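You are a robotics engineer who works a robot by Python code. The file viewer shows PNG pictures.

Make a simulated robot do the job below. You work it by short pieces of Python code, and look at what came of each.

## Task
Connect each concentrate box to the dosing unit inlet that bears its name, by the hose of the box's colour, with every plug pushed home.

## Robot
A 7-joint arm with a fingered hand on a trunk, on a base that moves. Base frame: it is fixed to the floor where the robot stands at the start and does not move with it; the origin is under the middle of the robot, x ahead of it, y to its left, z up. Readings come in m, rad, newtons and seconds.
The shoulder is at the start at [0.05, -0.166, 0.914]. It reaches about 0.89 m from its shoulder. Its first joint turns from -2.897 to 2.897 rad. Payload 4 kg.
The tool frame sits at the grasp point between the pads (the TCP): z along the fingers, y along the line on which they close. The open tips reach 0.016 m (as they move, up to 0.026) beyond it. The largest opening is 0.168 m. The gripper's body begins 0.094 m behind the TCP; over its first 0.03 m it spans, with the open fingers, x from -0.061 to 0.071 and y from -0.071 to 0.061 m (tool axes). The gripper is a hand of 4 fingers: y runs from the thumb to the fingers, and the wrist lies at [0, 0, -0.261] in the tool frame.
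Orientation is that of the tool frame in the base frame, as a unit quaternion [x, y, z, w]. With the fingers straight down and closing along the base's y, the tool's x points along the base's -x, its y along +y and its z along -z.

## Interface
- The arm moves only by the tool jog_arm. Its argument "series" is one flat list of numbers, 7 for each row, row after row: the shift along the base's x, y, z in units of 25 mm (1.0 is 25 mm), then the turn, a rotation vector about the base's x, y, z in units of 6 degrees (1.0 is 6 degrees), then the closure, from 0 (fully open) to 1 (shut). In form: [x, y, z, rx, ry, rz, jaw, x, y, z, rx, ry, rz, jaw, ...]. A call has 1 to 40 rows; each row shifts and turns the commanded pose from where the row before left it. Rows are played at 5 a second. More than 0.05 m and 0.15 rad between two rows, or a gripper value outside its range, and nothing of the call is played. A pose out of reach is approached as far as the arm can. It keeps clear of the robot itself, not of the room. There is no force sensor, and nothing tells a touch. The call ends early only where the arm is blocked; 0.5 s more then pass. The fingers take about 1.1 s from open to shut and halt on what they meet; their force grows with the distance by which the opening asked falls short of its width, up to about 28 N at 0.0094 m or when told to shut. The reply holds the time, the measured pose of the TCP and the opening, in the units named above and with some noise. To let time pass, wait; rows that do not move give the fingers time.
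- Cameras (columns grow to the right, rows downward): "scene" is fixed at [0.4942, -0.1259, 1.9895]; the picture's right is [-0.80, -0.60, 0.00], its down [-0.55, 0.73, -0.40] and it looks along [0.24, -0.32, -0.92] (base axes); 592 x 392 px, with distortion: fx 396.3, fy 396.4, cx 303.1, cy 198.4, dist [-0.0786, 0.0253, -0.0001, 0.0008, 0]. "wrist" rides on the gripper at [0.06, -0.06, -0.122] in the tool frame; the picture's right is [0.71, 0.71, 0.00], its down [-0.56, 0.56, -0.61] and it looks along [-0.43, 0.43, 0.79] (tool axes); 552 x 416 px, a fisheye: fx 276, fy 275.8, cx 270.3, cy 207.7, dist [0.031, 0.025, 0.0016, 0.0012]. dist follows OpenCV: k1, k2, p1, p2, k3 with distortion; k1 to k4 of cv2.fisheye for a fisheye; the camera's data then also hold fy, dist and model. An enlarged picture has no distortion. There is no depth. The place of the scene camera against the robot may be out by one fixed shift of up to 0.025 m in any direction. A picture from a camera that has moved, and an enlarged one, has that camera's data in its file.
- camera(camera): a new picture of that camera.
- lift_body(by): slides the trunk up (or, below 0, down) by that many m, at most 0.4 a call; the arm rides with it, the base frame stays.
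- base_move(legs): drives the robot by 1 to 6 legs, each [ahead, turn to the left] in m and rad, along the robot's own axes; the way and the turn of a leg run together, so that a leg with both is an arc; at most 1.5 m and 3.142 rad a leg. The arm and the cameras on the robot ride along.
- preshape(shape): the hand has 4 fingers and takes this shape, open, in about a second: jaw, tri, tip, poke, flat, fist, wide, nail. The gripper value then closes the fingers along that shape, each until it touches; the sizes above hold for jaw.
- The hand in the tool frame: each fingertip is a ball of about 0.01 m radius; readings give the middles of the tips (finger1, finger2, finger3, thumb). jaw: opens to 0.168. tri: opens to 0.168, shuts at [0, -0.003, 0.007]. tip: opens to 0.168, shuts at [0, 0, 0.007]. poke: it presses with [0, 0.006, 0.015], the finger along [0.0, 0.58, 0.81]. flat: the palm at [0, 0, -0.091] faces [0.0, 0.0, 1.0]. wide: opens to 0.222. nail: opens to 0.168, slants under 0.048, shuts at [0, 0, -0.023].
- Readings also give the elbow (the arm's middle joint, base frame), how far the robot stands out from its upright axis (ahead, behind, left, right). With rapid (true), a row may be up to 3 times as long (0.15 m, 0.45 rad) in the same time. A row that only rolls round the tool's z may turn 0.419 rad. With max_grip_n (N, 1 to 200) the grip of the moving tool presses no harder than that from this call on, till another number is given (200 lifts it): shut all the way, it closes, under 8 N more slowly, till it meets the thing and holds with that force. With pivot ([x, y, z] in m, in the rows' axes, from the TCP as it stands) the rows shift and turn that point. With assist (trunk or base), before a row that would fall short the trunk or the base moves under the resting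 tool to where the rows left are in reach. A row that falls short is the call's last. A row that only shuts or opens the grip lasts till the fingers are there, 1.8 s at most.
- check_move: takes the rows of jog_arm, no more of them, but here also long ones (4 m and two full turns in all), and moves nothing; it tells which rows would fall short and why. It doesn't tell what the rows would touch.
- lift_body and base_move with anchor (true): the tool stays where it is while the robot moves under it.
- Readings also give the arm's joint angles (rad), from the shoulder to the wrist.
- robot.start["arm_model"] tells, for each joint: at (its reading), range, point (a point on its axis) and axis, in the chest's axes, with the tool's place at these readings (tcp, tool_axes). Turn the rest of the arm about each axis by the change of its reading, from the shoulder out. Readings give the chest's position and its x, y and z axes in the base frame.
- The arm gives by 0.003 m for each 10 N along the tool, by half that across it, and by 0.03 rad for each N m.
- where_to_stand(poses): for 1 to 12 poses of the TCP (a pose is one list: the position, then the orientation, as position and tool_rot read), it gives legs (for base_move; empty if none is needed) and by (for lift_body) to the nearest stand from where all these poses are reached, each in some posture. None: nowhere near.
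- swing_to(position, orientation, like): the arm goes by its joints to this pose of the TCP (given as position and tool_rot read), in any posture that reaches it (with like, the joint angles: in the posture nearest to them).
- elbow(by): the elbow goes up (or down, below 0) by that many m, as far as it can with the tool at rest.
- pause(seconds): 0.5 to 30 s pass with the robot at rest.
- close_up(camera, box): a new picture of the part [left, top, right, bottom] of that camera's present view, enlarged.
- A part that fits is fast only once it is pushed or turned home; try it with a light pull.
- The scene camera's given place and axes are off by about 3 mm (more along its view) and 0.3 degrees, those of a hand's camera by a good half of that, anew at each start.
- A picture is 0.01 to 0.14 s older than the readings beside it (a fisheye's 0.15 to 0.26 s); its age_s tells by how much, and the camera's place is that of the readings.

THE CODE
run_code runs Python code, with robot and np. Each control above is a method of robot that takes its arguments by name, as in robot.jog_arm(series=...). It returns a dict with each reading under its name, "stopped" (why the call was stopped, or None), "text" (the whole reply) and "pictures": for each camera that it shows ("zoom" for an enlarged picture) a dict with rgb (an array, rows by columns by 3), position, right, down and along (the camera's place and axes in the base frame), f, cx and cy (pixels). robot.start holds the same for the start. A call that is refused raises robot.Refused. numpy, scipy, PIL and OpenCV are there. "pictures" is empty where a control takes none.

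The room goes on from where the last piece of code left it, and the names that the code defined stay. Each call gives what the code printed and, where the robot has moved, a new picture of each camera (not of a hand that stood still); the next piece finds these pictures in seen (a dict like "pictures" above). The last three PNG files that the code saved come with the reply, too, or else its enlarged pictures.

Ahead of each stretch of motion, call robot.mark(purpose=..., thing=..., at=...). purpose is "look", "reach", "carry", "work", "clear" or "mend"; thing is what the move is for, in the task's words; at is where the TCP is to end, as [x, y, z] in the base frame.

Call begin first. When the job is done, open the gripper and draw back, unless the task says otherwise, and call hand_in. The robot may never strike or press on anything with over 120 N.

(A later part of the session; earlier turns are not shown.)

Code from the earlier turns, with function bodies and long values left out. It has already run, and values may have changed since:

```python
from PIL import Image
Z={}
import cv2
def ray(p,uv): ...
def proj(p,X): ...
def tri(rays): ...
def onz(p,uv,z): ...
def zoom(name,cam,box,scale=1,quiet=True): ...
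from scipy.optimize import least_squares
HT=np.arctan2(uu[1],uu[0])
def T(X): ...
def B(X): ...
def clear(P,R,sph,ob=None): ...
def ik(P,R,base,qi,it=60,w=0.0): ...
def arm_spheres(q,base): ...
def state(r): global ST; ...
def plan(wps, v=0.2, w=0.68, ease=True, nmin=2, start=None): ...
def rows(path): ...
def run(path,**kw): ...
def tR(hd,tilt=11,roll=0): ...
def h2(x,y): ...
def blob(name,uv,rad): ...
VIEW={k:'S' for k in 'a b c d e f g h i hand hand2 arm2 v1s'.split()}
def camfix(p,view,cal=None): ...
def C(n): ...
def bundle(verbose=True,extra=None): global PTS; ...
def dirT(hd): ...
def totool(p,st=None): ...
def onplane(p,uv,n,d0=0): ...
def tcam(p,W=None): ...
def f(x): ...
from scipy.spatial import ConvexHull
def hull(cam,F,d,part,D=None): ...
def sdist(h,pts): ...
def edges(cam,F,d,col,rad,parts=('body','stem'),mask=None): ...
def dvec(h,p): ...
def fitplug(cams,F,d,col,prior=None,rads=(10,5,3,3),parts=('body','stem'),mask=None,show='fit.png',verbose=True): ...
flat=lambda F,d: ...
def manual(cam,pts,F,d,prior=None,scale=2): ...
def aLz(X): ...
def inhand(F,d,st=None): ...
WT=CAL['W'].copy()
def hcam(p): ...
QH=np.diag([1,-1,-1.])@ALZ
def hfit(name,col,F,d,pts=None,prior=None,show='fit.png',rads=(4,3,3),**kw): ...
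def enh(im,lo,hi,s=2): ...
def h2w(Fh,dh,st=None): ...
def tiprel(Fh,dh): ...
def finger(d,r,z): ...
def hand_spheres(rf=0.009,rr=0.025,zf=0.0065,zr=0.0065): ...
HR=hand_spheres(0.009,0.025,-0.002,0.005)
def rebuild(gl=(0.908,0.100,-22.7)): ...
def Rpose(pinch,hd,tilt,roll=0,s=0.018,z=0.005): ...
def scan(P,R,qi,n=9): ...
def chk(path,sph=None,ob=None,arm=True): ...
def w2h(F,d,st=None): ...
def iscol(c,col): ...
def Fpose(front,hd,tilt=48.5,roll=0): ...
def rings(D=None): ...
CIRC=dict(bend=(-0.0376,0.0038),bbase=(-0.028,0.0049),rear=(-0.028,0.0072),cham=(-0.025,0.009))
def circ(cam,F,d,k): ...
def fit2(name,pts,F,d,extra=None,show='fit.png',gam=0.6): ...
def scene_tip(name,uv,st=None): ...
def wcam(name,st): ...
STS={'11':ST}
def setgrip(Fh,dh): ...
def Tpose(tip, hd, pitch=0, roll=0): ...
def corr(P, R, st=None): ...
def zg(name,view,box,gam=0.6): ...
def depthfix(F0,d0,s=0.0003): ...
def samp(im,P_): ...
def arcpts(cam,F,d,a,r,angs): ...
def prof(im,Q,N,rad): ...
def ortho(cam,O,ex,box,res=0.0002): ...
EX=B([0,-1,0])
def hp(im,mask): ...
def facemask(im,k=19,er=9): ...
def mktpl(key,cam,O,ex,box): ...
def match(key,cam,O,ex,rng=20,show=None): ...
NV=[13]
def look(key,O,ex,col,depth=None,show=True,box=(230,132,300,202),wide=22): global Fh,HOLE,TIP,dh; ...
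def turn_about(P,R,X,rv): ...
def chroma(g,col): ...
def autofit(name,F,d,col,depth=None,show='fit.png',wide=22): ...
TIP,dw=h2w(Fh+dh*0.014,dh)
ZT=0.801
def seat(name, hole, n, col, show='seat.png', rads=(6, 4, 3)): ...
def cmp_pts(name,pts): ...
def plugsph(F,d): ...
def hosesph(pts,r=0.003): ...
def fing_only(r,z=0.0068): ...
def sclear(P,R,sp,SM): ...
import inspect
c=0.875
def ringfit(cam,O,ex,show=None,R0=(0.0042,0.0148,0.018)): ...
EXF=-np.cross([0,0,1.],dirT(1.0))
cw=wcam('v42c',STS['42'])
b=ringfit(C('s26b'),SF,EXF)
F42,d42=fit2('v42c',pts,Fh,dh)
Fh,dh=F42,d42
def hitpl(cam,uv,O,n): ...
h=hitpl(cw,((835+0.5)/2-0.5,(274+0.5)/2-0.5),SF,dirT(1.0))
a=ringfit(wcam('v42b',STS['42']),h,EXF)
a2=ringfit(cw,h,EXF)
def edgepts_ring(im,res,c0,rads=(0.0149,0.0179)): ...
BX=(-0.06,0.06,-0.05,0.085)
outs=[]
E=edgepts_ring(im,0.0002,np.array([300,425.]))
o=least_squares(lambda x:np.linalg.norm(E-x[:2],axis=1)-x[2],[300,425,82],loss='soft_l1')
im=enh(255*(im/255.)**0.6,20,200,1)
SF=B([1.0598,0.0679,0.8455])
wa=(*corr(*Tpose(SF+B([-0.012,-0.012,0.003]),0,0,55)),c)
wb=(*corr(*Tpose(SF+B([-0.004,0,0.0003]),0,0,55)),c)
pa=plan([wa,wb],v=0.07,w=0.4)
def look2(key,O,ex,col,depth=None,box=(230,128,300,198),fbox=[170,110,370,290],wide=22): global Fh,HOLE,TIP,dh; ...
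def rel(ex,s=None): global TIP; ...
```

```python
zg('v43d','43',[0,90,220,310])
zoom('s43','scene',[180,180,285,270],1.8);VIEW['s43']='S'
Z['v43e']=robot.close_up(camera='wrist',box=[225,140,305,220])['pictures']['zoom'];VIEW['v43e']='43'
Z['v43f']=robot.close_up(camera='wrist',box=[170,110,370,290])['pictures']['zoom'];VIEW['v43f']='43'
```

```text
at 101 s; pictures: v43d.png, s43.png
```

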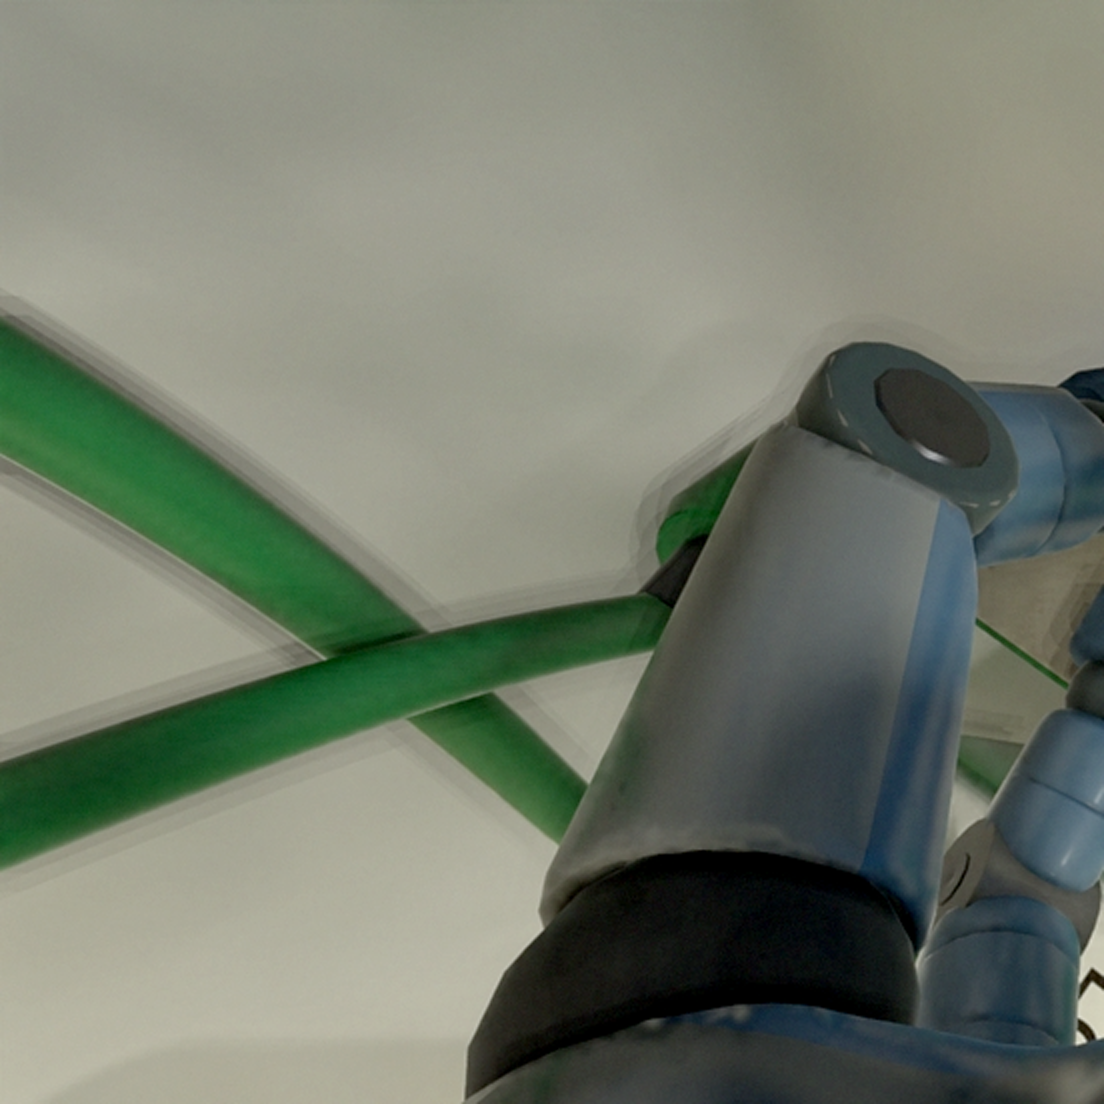

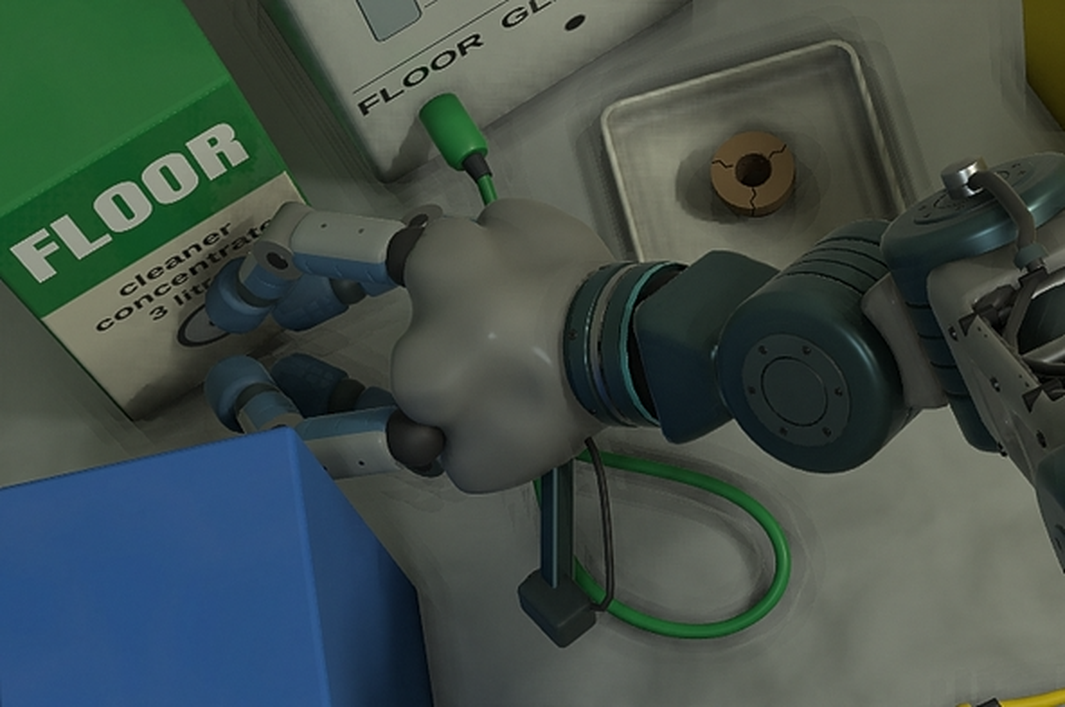

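```python
for k,s in STS.items():
    t_=s['tips'];th=t_@QH.T
    zt=(s['P']+t_@s['R'].T)[:,2]
    tl=np.degrees(np.arccos(-s['R'][2,2]))
    print(k,s['t'],'gap',s['gap'],'d14 %.1f'%(np.linalg.norm(t_[0]-t_[3])*1e3),'mid hand',((th[0]+th[3])/2*1e3).round(1),'tipz',zt[[0,3]].round(4),'tilt %.0f'%tl,[n for n in Z if VIEW.get(n)==k])
cw=wcam('v43d',STS['43'])
for nm,uv,z in (('boot',(682,572),0.810),('rear top',(690,515),0.816),('cross',(400,670),0.810),('hoseL',(0,815),0.804),('hose2a',(0,385),0.804),('hose2b',(570,810),0.804)):
    print(nm,T(onz(cw,((uv[0]+.5)/2-.5,(uv[1]+.5)/2-.5),z)))
print(ZT)
```

```text
11 32.6 gap 0.0308 d14 29.1 mid hand [-14.7  -1.4  -3.7] tipz [0.8479 0.847 ] tilt 46 ['v11a', 'v11b', 'v11c']
12 34.2 gap 0.0308 d14 29.1 mid hand [-14.7  -1.4  -3.7] tipz [0.8467 0.8458] tilt 44 ['v12b', 'v12c']
13 40.7 gap 0.0315 d14 27.9 mid hand [-14.2  -1.3  -3.4] tipz [0.8489 0.8462] tilt 44 ['v13b', 'v13c']
14 43.2 gap 0.0316 d14 27.9 mid hand [-14.2  -1.3  -3.4] tipz [0.8525 0.8498] tilt 47 ['v14b', 'v14c']
15 44.7 gap 0.0316 d14 27.9 mid hand [-14.2  -1.3  -3.4] tipz [0.8533 0.8506] tilt 46 ['v15b', 'v15c']
16 45.6 gap 0.0316 d14 26.2 mid hand [-13.5  -0.6  -3.2] tipz [0.8521 0.8507] tilt 46 ['v16b', 'v16c']
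17 46.6 gap 0.0315 d14 26.2 mid hand [-13.5  -0.6  -3.2] tipz [0.8529 0.8515] tilt 46 ['v17b', 'v17c']
18 47.2 gap 0.0314 d14 26.2 mid hand [-13.5  -0.6  -3.2] tipz [0.8506 0.8492] tilt 46 ['v18b', 'v18c']
19 48.4 gap 0.0315 d14 26.2 mid hand [-13.5  -0.6  -2.6] tipz [0.85   0.8491] tilt 53 ['v19b', 'v19c']
20 49.1 gap 0.0319 d14 26.2 mid hand [-13.5  -0.6  -2.6] tipz [0.8501 0.8492] tilt 56 ['v20b', 'v20c']
21 50.3 gap 0.0307 d14 26.3 mid hand [-13.3  -0.8  -3.7] tipz [0.8519 0.8514] tilt 57 ['v21b', 'v21c']
22 54.8 gap 0.1677 d14 132.0 mid hand [-66.2  -0.1  -7.6] tipz [1.0327 1.0326] tilt 0 ['v22', 'v22a', 'v22b']
26 68.8 gap 0.0668 d14 59.8 mid hand [-29.7  -0.5  -6. ] tipz [0.9314 0.9315] tilt 25 ['v26a']
27 71.3 gap 0.0407 d14 43.3 mid hand [-21.1   0.   -6.9] tipz [0.8163 0.8131] tilt 16 ['v27a']
28 74.2 gap 0.027 d14 32.6 mid hand [-16.   -0.1  -6.2] tipz [0.8205 0.8184] tilt 16 ['v28a', 'v28b']
29 77.9 gap 0.0423 d14 42.6 mid hand [-21.7  -1.   -7. ] tipz [0.8199 0.8173] tilt 35 ['v29a', 'v29b']
30 80.7 gap 0.0275 d14 30.8 mid hand [-15.6  -0.   -6.2] tipz [0.8212 0.8165] tilt 35 ['v30c']
31 83.7 gap 0.0314 d14 30.2 mid hand [-14.6  -1.3  -4. ] tipz [0.8244 0.8176] tilt 37 ['v31c']
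41 87.0 gap 0.0314 d14 28.9 mid hand [-14.2  -0.7  -3.7] tipz [0.9027 0.8989] tilt 30 ['v41c']
42 94.3 gap 0.0307 d14 27.2 mid hand [-13.5  -0.2  -4. ] tipz [0.8719 0.8499] tilt 62 ['v42c', 'v42b']
43 100.8 gap 0.0208 d14 27.7 mid hand [-14.4   0.1  -6.5] tipz [0.8595 0.8369] tilt 64 ['v43c', 'v43b', 'v43d', 'v43e', 'v43f']
boot [0.9888 0.0044 0.81  ]
rear top [0.9755 0.012  0.816 ]
cross [ 0.9679 -0.0132  0.81  ]
hoseL [ 0.9559 -0.0327  0.804 ]
hose2a [ 0.9376 -0.0007  0.804 ]
hose2b [ 1.012  -0.0341  0.804 ]
0.801
at 101 s; pictures: none, as the robot has not moved
```

```python
for k,s in list(STS.items())[:12]:
    t_=s['tips'];th=t_@QH.T
    zt=(s['P']+t_@s['R'].T)[:,2]
    tl=np.degrees(np.arccos(-s['R'][2,2]))
    print(k,s['t'],'gap',s['gap'],'d14 %.1f'%(np.linalg.norm(t_[0]-t_[3])*1e3),'mid',((th[0]+th[3])/2*1e3).round(1),'tipz',zt.round(4),'tilt %.0f'%tl,[n for n in Z if VIEW.get(n)==k])
print([ (n,VIEW.get(n)) for n in Z][:60])
# tips drawn in the empty-hand picture
cam=hcam(Z['v43f']);im=enh(255*(cam['rgb']/255.)**0.6,20,200,2)
for t_ in STS['43']['tips']@QH.T:
    v=t_-cam['position'];v/=np.linalg.norm(v);a_=np.cross(v,[0,1,0]);a_/=np.linalg.norm(a_);b_=np.cross(v,a_)
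    uv=proj(cam,np.array([t_+0.01*(a_*np.cos(x)+b_*np.sin(x)) for x in np.linspace(0,6.28,40)]))
    cv2.polylines(im,[np.round(uv*2).astype(np.int32)],True,(255,0,0),1)
Image.fromarray(im).save('tips.png')
print(WT)
```

```text
11 32.6 gap 0.0308 d14 29.1 mid [-14.7  -1.4  -3.7] tipz [0.8479 0.8657 0.866  0.847 ] tilt 46 ['v11a', 'v11b', 'v11c']
12 34.2 gap 0.0308 d14 29.1 mid [-14.7  -1.4  -3.7] tipz [0.8467 0.8642 0.8645 0.8458] tilt 44 ['v12b', 'v12c']
13 40.7 gap 0.0315 d14 27.9 mid [-14.2  -1.3  -3.4] tipz [0.8489 0.8648 0.865  0.8462] tilt 44 ['v13b', 'v13c']
14 43.2 gap 0.0316 d14 27.9 mid [-14.2  -1.3  -3.4] tipz [0.8525 0.869  0.8692 0.8498] tilt 47 ['v14b', 'v14c']
15 44.7 gap 0.0316 d14 27.9 mid [-14.2  -1.3  -3.4] tipz [0.8533 0.8697 0.8699 0.8506] tilt 46 ['v15b', 'v15c']
16 45.6 gap 0.0316 d14 26.2 mid [-13.5  -0.6  -3.2] tipz [0.8521 0.8685 0.8687 0.8507] tilt 46 ['v16b', 'v16c']
17 46.6 gap 0.0315 d14 26.2 mid [-13.5  -0.6  -3.2] tipz [0.8529 0.8693 0.8695 0.8515] tilt 46 ['v17b', 'v17c']
18 47.2 gap 0.0314 d14 26.2 mid [-13.5  -0.6  -3.2] tipz [0.8506 0.866  0.8672 0.8492] tilt 46 ['v18b', 'v18c']
19 48.4 gap 0.0315 d14 26.2 mid [-13.5  -0.6  -2.6] tipz [0.85   0.8676 0.8676 0.8491] tilt 53 ['v19b', 'v19c']
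20 49.1 gap 0.0319 d14 26.2 mid [-13.5  -0.6  -2.6] tipz [0.8501 0.8675 0.8681 0.8492] tilt 56 ['v20b', 'v20c']
21 50.3 gap 0.0307 d14 26.3 mid [-13.3  -0.8  -3.7] tipz [0.8519 0.8701 0.8713 0.8514] tilt 57 ['v21b', 'v21c']
22 54.8 gap 0.1677 d14 132.0 mid [-66.2  -0.1  -7.6] tipz [1.0327 1.0329 1.0339 1.0326] tilt 0 ['v22', 'v22a', 'v22b']
[('a', 'S'), ('b', 'S'), ('c', 'S'), ('d', 'S'), ('e', 'S'), ('f', 'S'), ('g', 'S'), ('h', 'S'), ('i', 'S'), ('w1', '0'), ('w2', '0'), ('hand', 'S'), ('hand2', 'S'), ('arm2', 'S'), ('wall', None), ('v1a', '1'), ('v1b', '1'), ('v1s', 'S'), ('v2a', '2'), ('v2b', '2'), ('v2c', '2'), ('v3a', '3'), ('v3b', '3'), ('v3', '3'), ('v4a', '4'), ('v5a', '5'), ('v5b', '5'), ('v6a', '6'), ('v7a', '7'), ('v8a', '8'), ('s8', 'S'), ('v9a', '9'), ('s9', 'S'), ('v10a', '10'), ('s10', 'S'), ('v11a', '11'), ('s11', 'S'), ('v11b', '11'), ('v11c', '11'), ('s11b', 'S'), ('v12b', '12'), ('v12c', '12'), ('s12', 'S'), ('v13b', '13'), ('v13c', '13'), ('v14b', '14'), ('v14c', '14'), ('v15b', '15'), ('v15c', '15'), ('v16b', '16'), ('v16c', '16'), ('v17b', '17'), ('v17c', '17'), ('s17', None), ('v18b', '18'), ('v18c', '18'), ('v19b', '19'), ('v19c', '19'), ('v20b', '20'), ('v20c', '20')]
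[ 0.002  -0.      0.0004  0.002   0.0007 -0.0002]
at 101 s; pictures: tips.png
```

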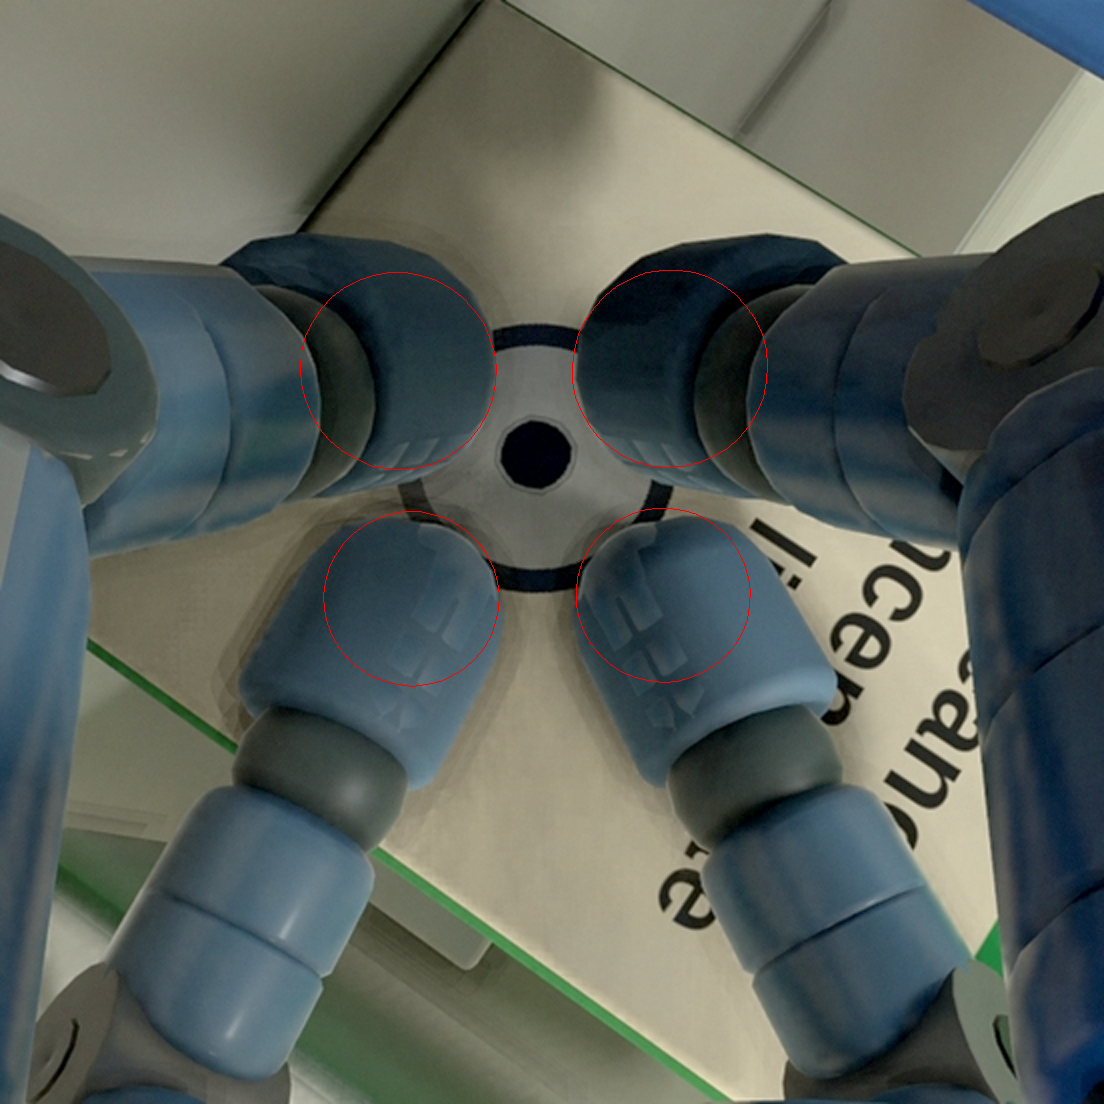

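```python
cw=wcam('v43d',STS['43'])
pts=dict(body=[(657,545),(662,515),(680,495),(715,470),(750,447),(664,565)],boot=[(645,592),(665,566),(688,541)])
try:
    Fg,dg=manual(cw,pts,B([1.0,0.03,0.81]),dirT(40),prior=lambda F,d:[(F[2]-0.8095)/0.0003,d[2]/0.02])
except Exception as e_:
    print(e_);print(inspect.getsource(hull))
im=enh(255*(cw['rgb']/255.)**0.6,20,200,2)
for k in('body','stem','boot'):
    h_,uv=hull(cw,Fg,dg,k);cv2.polylines(im,[np.round(uv[h_.vertices]*2).astype(np.int32)],True,(255,0,0),1)
Image.fromarray(im).save('fit.png')
```

```text
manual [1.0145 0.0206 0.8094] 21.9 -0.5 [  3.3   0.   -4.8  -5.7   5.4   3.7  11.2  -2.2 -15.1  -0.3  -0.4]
at 101 s; pictures: fit.png
```

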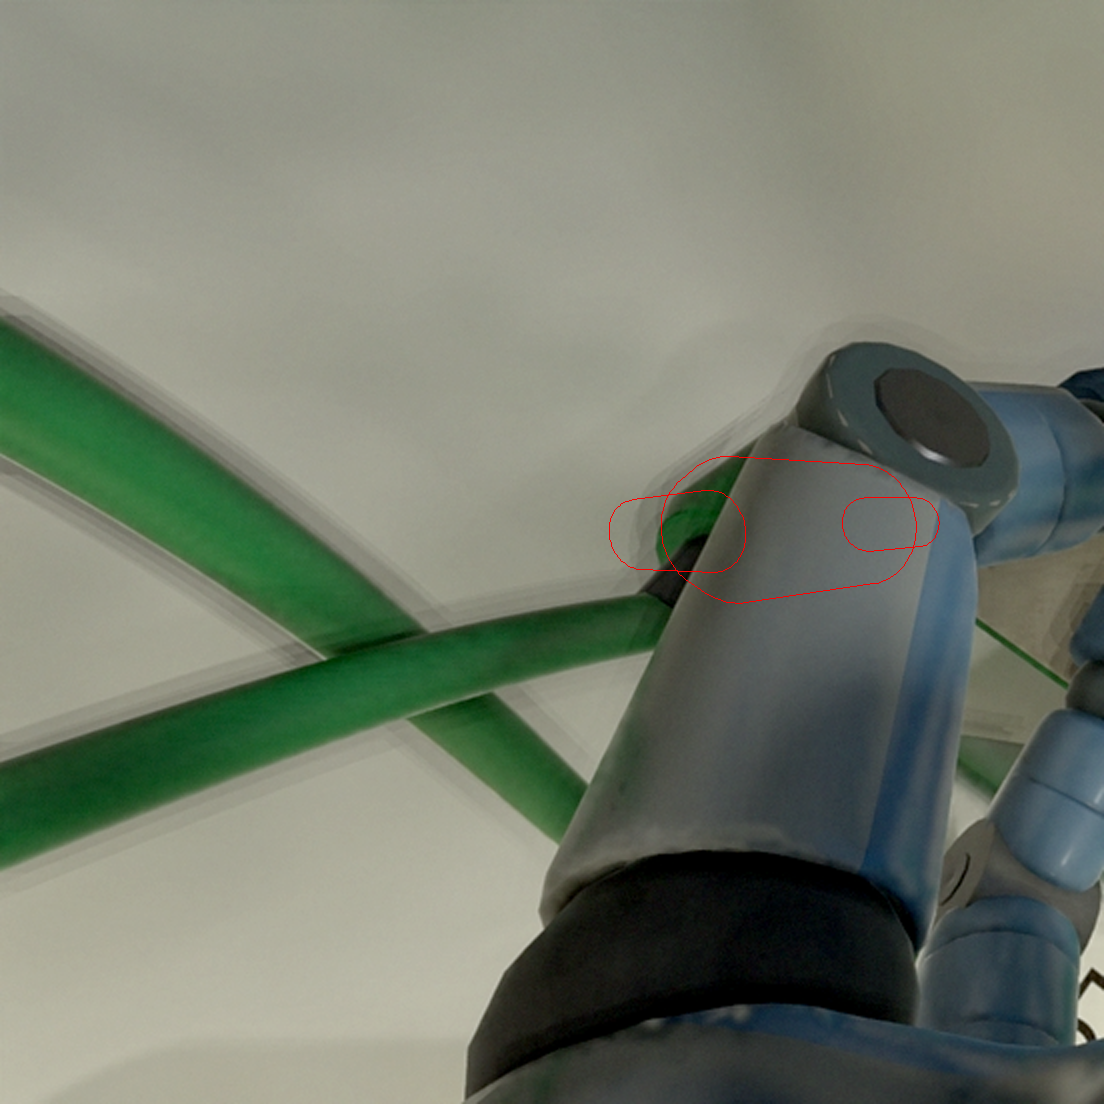

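```python
pp=[onz(cw,((u+.5)/2-.5,(v+.5)/2-.5),0.813) for u,v in((678,497),(752,446))];print(T(pp[0]),T(pp[1]),np.degrees(np.arctan2(*(T(pp[1]-pp[0])[[1,0]]))))
Fg,dg=manual(cw,dict(body=[(657,545),(662,515),(680,495),(715,470),(750,447)],boot=[(648,589),(665,566),(688,541)]),B([1.005,0.035,0.81]),dirT(60),prior=lambda F,d:[(F[2]-0.8095)/0.0005,d[2]/0.1])
hd0=55
pin=B([0.994,0.013,0.811])
wa=(*Rpose(B([1.015,0.035,0.862]),8,42,42),0.82)
wb=(*Rpose(pin+[0,0,0.032]-dirT(hd0)*0.004,hd0,46,0,s=0.022,z=0.0065),0.745)
pa=plan([wa,wb],v=0.12,w=0.62);chk(pa)
print([{k:round(v*1e3) for k,v in clear(p_,r_,hand_spheres(0.094-0.084*c_,0.094-0.084*c_)).items() if v<0.02} for p_,r_,c_ in pa])
```

```text
[0.9763 0.0127 0.813 ] [0.9797 0.0214 0.813 ] 68.41244200624956
manual [1.0011 0.0271 0.8095] 46.9 -18.2 [ 0.4  0.4  0.6  0.3 -0.9 -1.5  0.   0.8  0.1 -3.1]
13 rows; hand {'floor': 0.0031, 'glass': 0.0218, 'dos': 0.0379, 'tray': 0.0353, 'table': 0.0226, 'g1': 0.0168} arm {'lemon': 0.0425} [ 1.37 -1.21  1.04  1.25 -0.75  0.32 -1.47]
every row is in reach

[{'floor': 3}, {'floor': 4, 'g1': 17}, {'floor': 5}, {'floor': 7}, {'floor': 8}, {'floor': 9}, {'floor': 10}, {'floor': 11}, {'floor': 13}, {'floor': 15}, {'floor': 18}, {'floor': 20}, {}]
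at 101 s; pictures: scene, wrist
```

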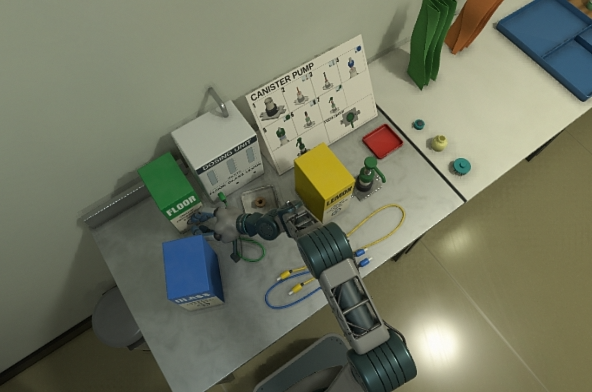

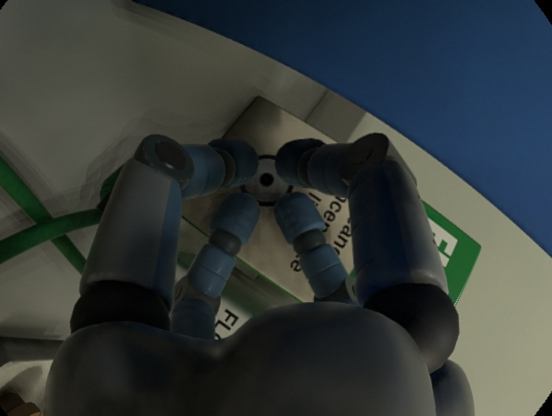

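```python
wa=(*Rpose(B([1.004,0.032,0.862]),10,42,42),0.83)
pa=plan([wa,wb],v=0.12,w=0.62)
print([{k:round(v*1e3) for k,v in clear(p_,r_,hand_spheres(0.094-0.084*c_,0.094-0.084*c_)).items() if v<0.02} for p_,r_,c_ in pa])
robot.mark(purpose='mend',thing='green hose plug that slipped out',at=[float(x) for x in wb[0]])
r=run(pa)
STS['44']=ST
zoom('s44','scene',[190,190,280,270],1.8);VIEW['s44']='S'
zg('v44a','44',[190,40,350,200])
```

```text
[{'floor': 5}, {'floor': 10, 'g1': 20}, {'floor': 15}, {'floor': 17}, {'floor': 19}, {'floor': 20}, {}, {}, {}, {}, {}, {}, {}]
t 104.2 stopped None | TCP(table) [0.9968 0.0181 0.8624] err mm [-1.0249 -0.3098 -0.9408] rot err deg [ 0.11 -0.33 -0.06]
 gap 0.0411 tips [[0.0309, 0.0, 0.0068], [0.0005, 0.0311, 0.0062], [-0.0307, 0.0006, 0.0067], [0.0003, -0.0299, 0.0075]] q [ 1.391 -1.23   1.065  1.218 -0.754  0.323 -1.457] base [0.3278, -0.0514, -0.318, 1.0942]
at 104 s; pictures: scene, wrist, s44.png, v44a.png
```

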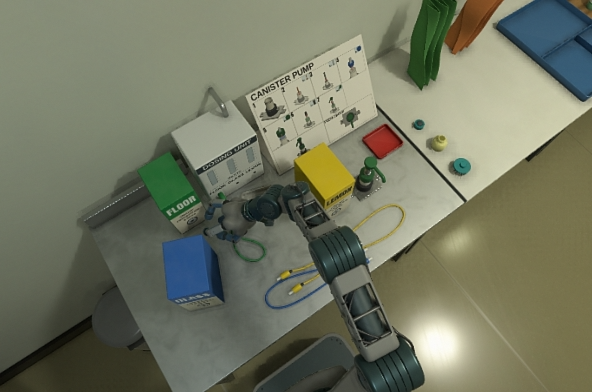

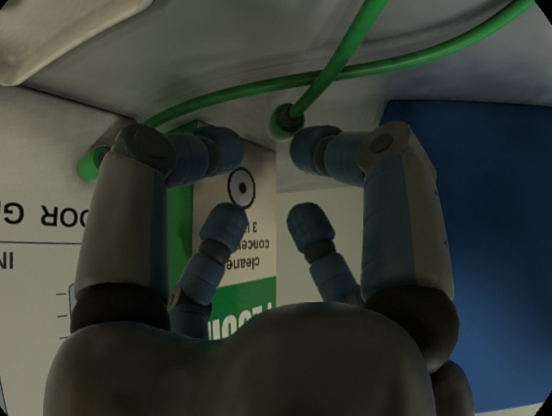

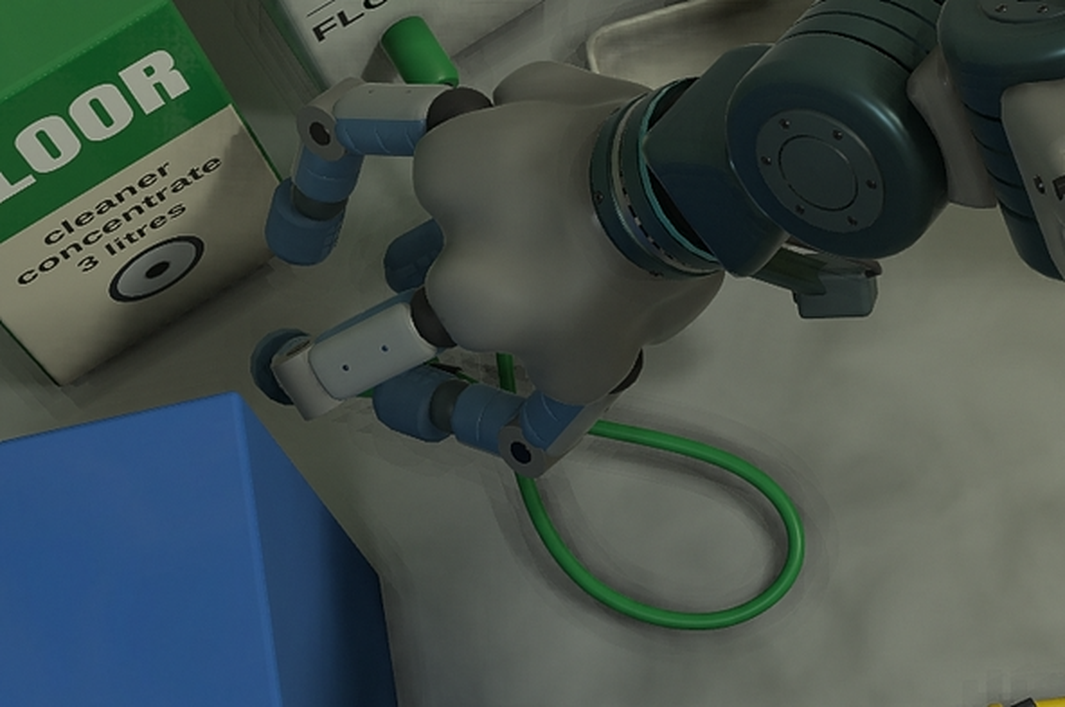

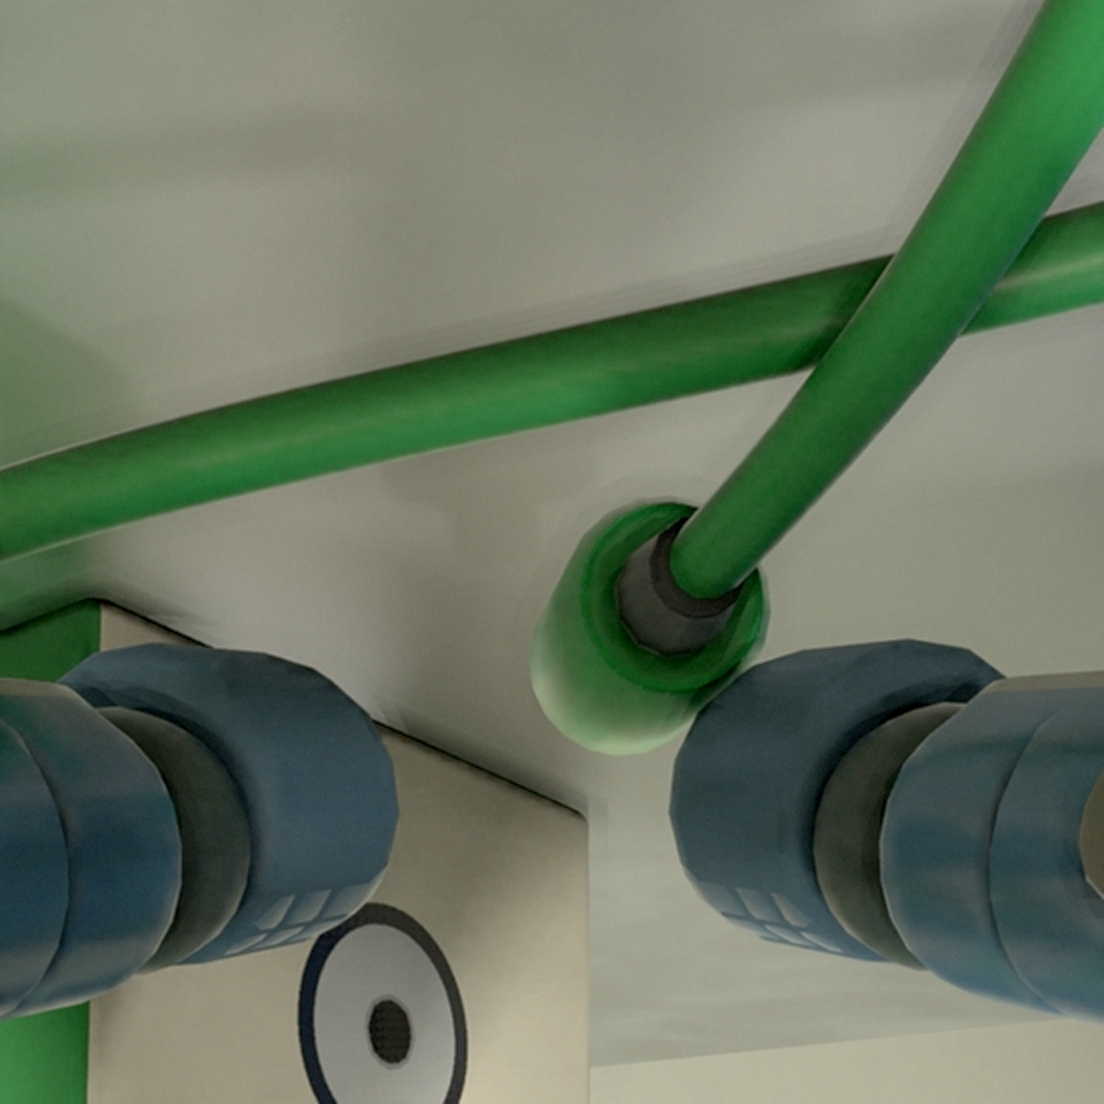

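```python
zg('v44c','44',[255,90,320,155])
```

```text
at 104 s; pictures: v44c.png
```

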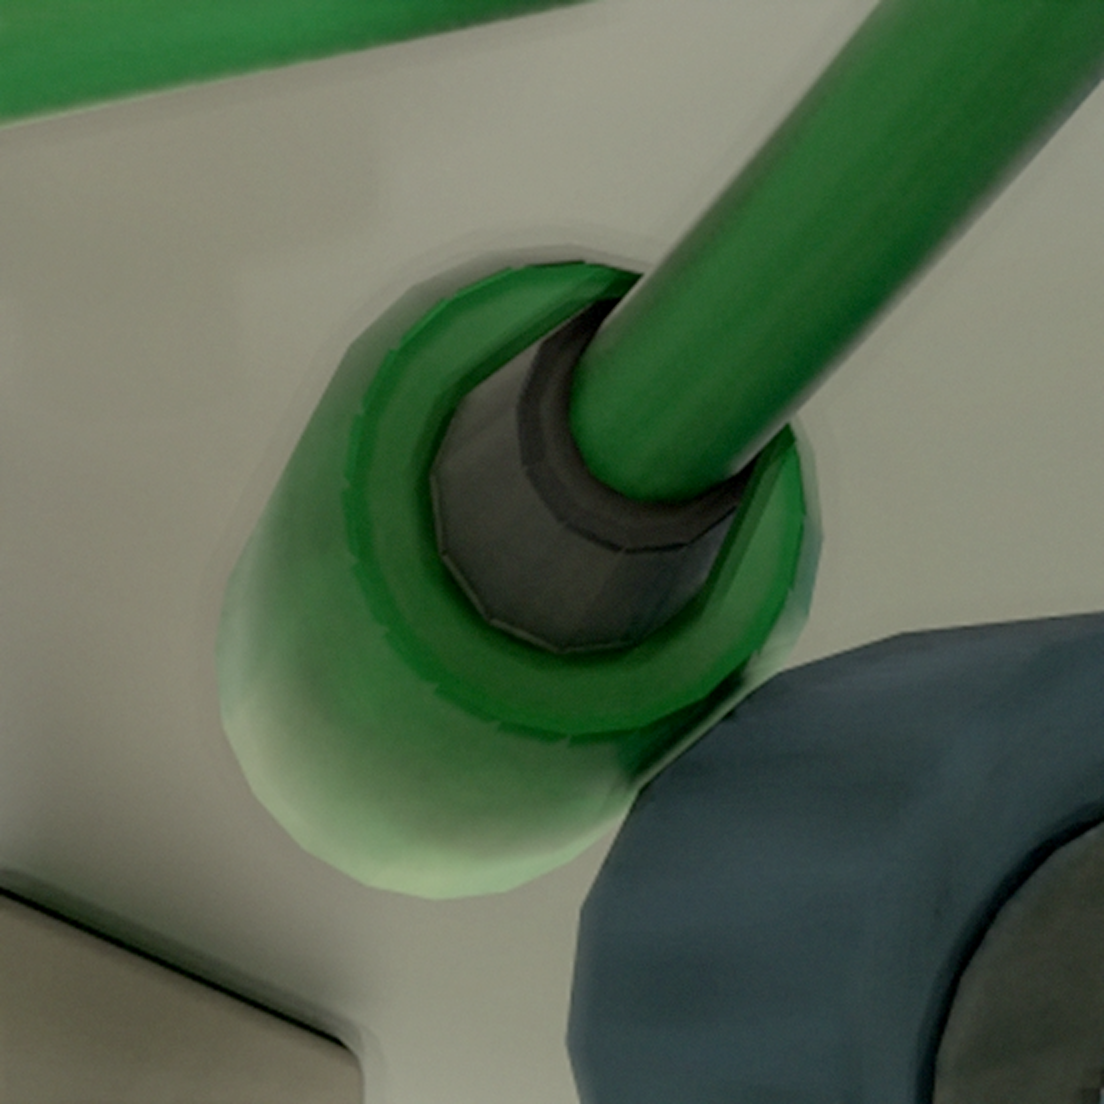

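```python
def fitw(views,F,d,prior=None,show='fit.png'):
    # views: list of (cam, {part:[(x,y) in the 2x picture]})
    x=np.r_[F,np.arctan2(d[1],d[0]),np.arcsin(d[2])]
    V=[(cm,{k:(np.array(v,float)+0.5)/2-0.5 for k,v in p_.items()}) for cm,p_ in views]
    def f(x):
        F,d=x[:3],dvec(*x[3:]);r=[]
        for cm,Pm in V:
            for k,e in Pm.items(): r.append(sdist(ConvexHull(circ(cm,F,d,k)) if k in CIRC else hull(cm,F,d,k)[0],e)/(cm['f']/2200))
        if prior: r.append(np.array(prior(F,d)))
        return np.concatenate(r)
    o=least_squares(f,x,x_scale=[1e-3]*3+[0.03]*2,loss='soft_l1');x=o.x;F,d=x[:3],dvec(*x[3:])
    print('front',T(F),'rear',T(F-d*0.028),'heading %.1f pitch %.1f'%(np.degrees(x[3]-HT),np.degrees(x[4])),'res',o.fun.round(1))
    ims=[]
    for cm,_ in V:
        im=enh(255*(cm['rgb']/255.)**0.6,20,200,2)
        for uv in [circ(cm,F,d,k) for k in CIRC]+[(lambda h,uv:uv[h.vertices])(*hull(cm,F,d,k)) for k in('body','stem')]:
            cv2.polylines(im,[np.round((uv*2+0.5)*16).astype(np.int32)],True,(255,0,0),1,cv2.LINE_AA,4)
        ims.append(cv2.resize(im,(800,int(800*im.shape[0]/im.shape[1])),interpolation=cv2.INTER_AREA))
    hh=max(i.shape[0] for i in ims);ims=[np.pad(i,((0,hh-i.shape[0]),(0,0),(0,0))) for i in ims]
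    if show: Image.fromarray(np.hstack(ims)).save(show)
    return F,d
p44=dict(body=[(218,650),(228,730),(265,805),(325,862),(400,894),(470,897),(545,872),(600,835),(235,570),(290,460),(345,355),(410,288),(490,252),(570,245),(635,260),(805,440),(822,520),(812,610)],
  bbase=[(432,470),(440,555),(487,620),(560,652),(635,645),(690,605),(460,400)],bend=[(520,410),(530,470),(570,525),(625,550),(690,542)])
p43=dict(body=[(657,545),(662,515),(680,495),(715,470),(750,447)],boot=[(648,589),(665,566),(688,541)])
v44=wcam('v44c',STS['44'])
Fa,da=fitw([(v44,p44)],B([1.0,0.03,0.81]),dvec(HT+np.radians(45),-0.2),show=None)
Fg,dg=fitw([(v44,p44),(cw,p43)],Fa,da)
print(CIRC)
```

```text
front [0.9962 0.032  0.8205] rear [0.9777 0.0117 0.826 ] heading 47.7 pitch -11.2 res [-0.6 -0.6 -0.3 -0.   0.3  0.  -1.1 -0.4 -0.4 -0.4  0.1  0.9  0.5  0.2 -0.9 -2.4 -0.3  1.1  1.1  1.5  1.2  0.6  1.6  1.4  2.1 -0.8 -1.5 -1.1 -0.5
 -0.1]
front [0.996  0.0318 0.8206] rear [0.9775 0.0115 0.8259] heading 47.7 pitch -10.9 res [ -0.2   0.1   0.6   0.8   1.    0.5  -0.9  -0.4  -0.2  -0.5  -0.4  -0.6  -1.8  -2.5  -3.9  -4.6  -1.9   0.3   2.    3.9   4.3   3.5   3.5   1.9
   1.5   0.8   1.6   3.    3.4   2.5 123.6 123.4  94.2  64.6  68.9  48.6  62.8  71.7]
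{'bend': (-0.0376, 0.0038), 'bbase': (-0.028, 0.0049), 'rear': (-0.028, 0.0072), 'cham': (-0.025, 0.009)}
at 104 s; pictures: fit.png
```

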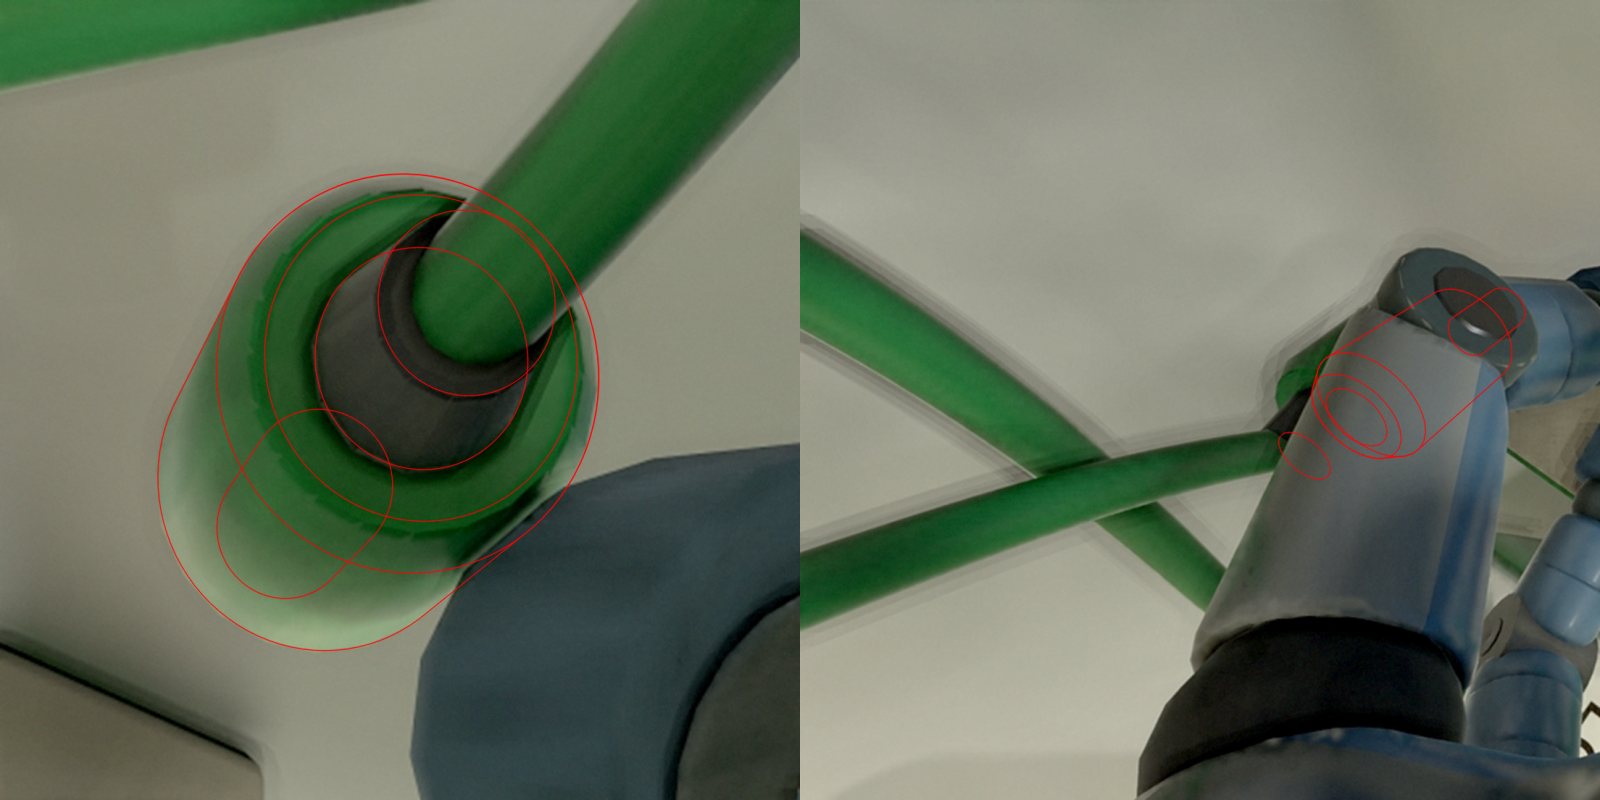

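```python
p=zoom('s44b','scene',[212,220,252,247],1);VIEW['s44b']='S'
cs=C('s44b');im=enh(255*(cs['rgb']/255.)**0.6,20,200,2)
cp=v44['position']
for k_,colr in((1.0,(255,0,0)),(1.17,(255,255,0))):
    F_=cp+(Fa-cp)*k_-[0,0,0.003]
    for k in('body','stem','boot'):
        h_,uv=hull(cs,F_,da,k);cv2.polylines(im,[np.round(uv[h_.vertices]*2).astype(np.int32)],True,colr,1)
Image.fromarray(im).save('s44b.png')
```

```text
at 104 s; pictures: s44b.png
```

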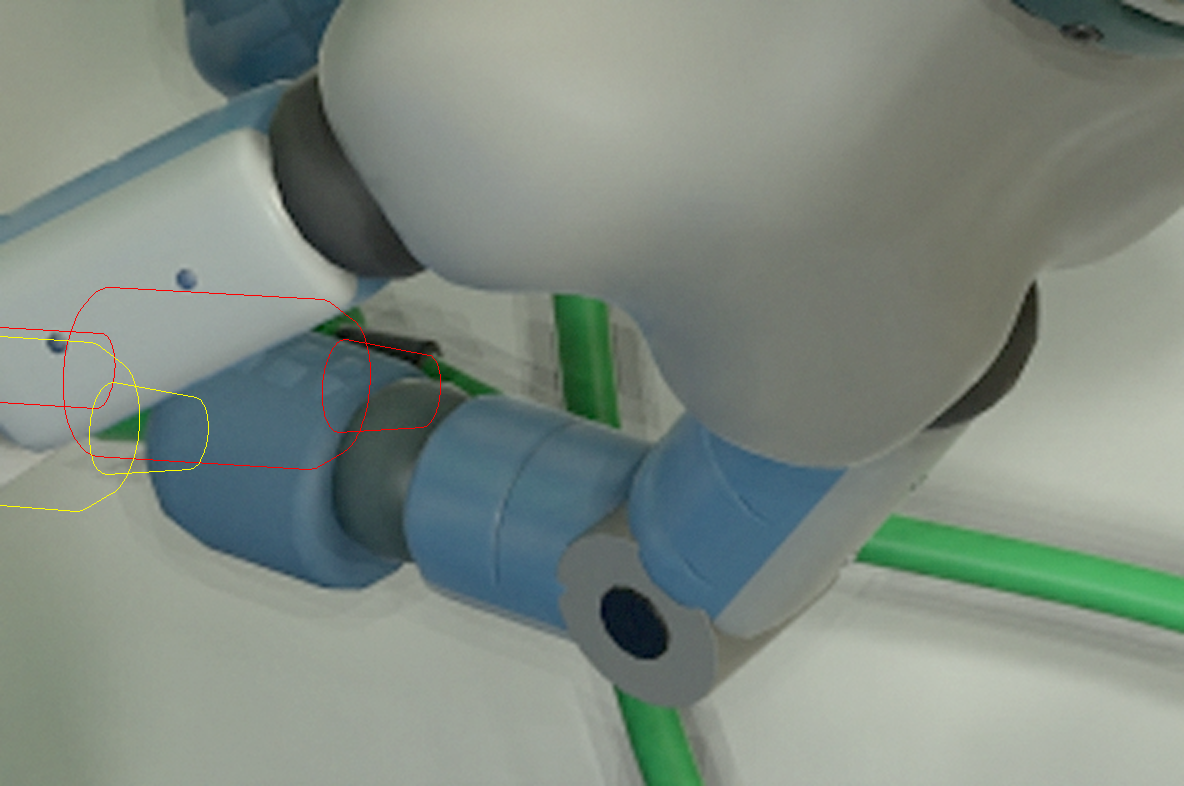

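```python
Fg,dg=Fa,da
def gpose(F,d,theta=47,back=0.0215,dz=-0.0005,roll=0):
    # hand pose whose two low tips first touch the body 'back' behind its front, dz above its axis
    hd=np.degrees(np.arctan2(d[1],d[0])-HT);pt=np.degrees(np.arcsin(d[2]))
    return Rpose(F-d*back+[0,0,dz],hd,theta+pt,roll,s=0.0185,z=0.0066)
Pg,Rg=gpose(Fg,dg)
pa=plan([(*corr(Pg+[0,0,0.010],Rg),0.745),(*corr(Pg,Rg),0.745)],v=0.08,w=0.45)
print(len(pa),[{k:round(v*1e3) for k,v in clear(p_,r_,hand_spheres(0.031,0.031)).items() if v<0.02} for p_,r_,c_ in pa])
SMg={'plug':plugsph(Fg,dg)}
print([sclear(p_,r_,hand_spheres(0.031,0.031),SMg) for p_,r_,c_ in pa])
r=run(pa+[pa[-1]])
STS['45']=ST
zg('v45c','45',[225,122,305,202])
print(w2h(Fg,dg))
```

```text
6 [{}, {}, {}, {'glass': 19}, {'glass': 19, 'table': 16}, {'glass': 19, 'table': 12}]
[{'plug': 2.9, 'table': 32.1}, {'plug': 4.4, 'table': 31.5}, {'plug': 5.4, 'table': 29.5}, {'plug': 5.0, 'table': 25.0}, {'plug': 2.6, 'table': 16.4}, {'plug': 2.5, 'table': 12.2}]
t 105.6 stopped None | TCP(table) [0.9901 0.0239 0.842 ] err mm [-0.3688 -1.0053  0.6646] rot err deg [-0.22 -0.05 -0.1 ]
 gap 0.0408 tips [[0.0309, 0.0, 0.0068], [0.0005, 0.0311, 0.0062], [-0.0307, 0.0006, 0.0067], [0.0003, -0.0299, 0.0075]] q [ 1.372 -1.346  0.977  1.316 -0.489  0.367 -1.353] base [0.3278, -0.0514, -0.318, 1.0942]
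(array([-0.0042,  0.001 , -0.0233]), array([ 0.6876,  0.0007, -0.7261]))
at 106 s; pictures: scene, wrist, v45c.png
```

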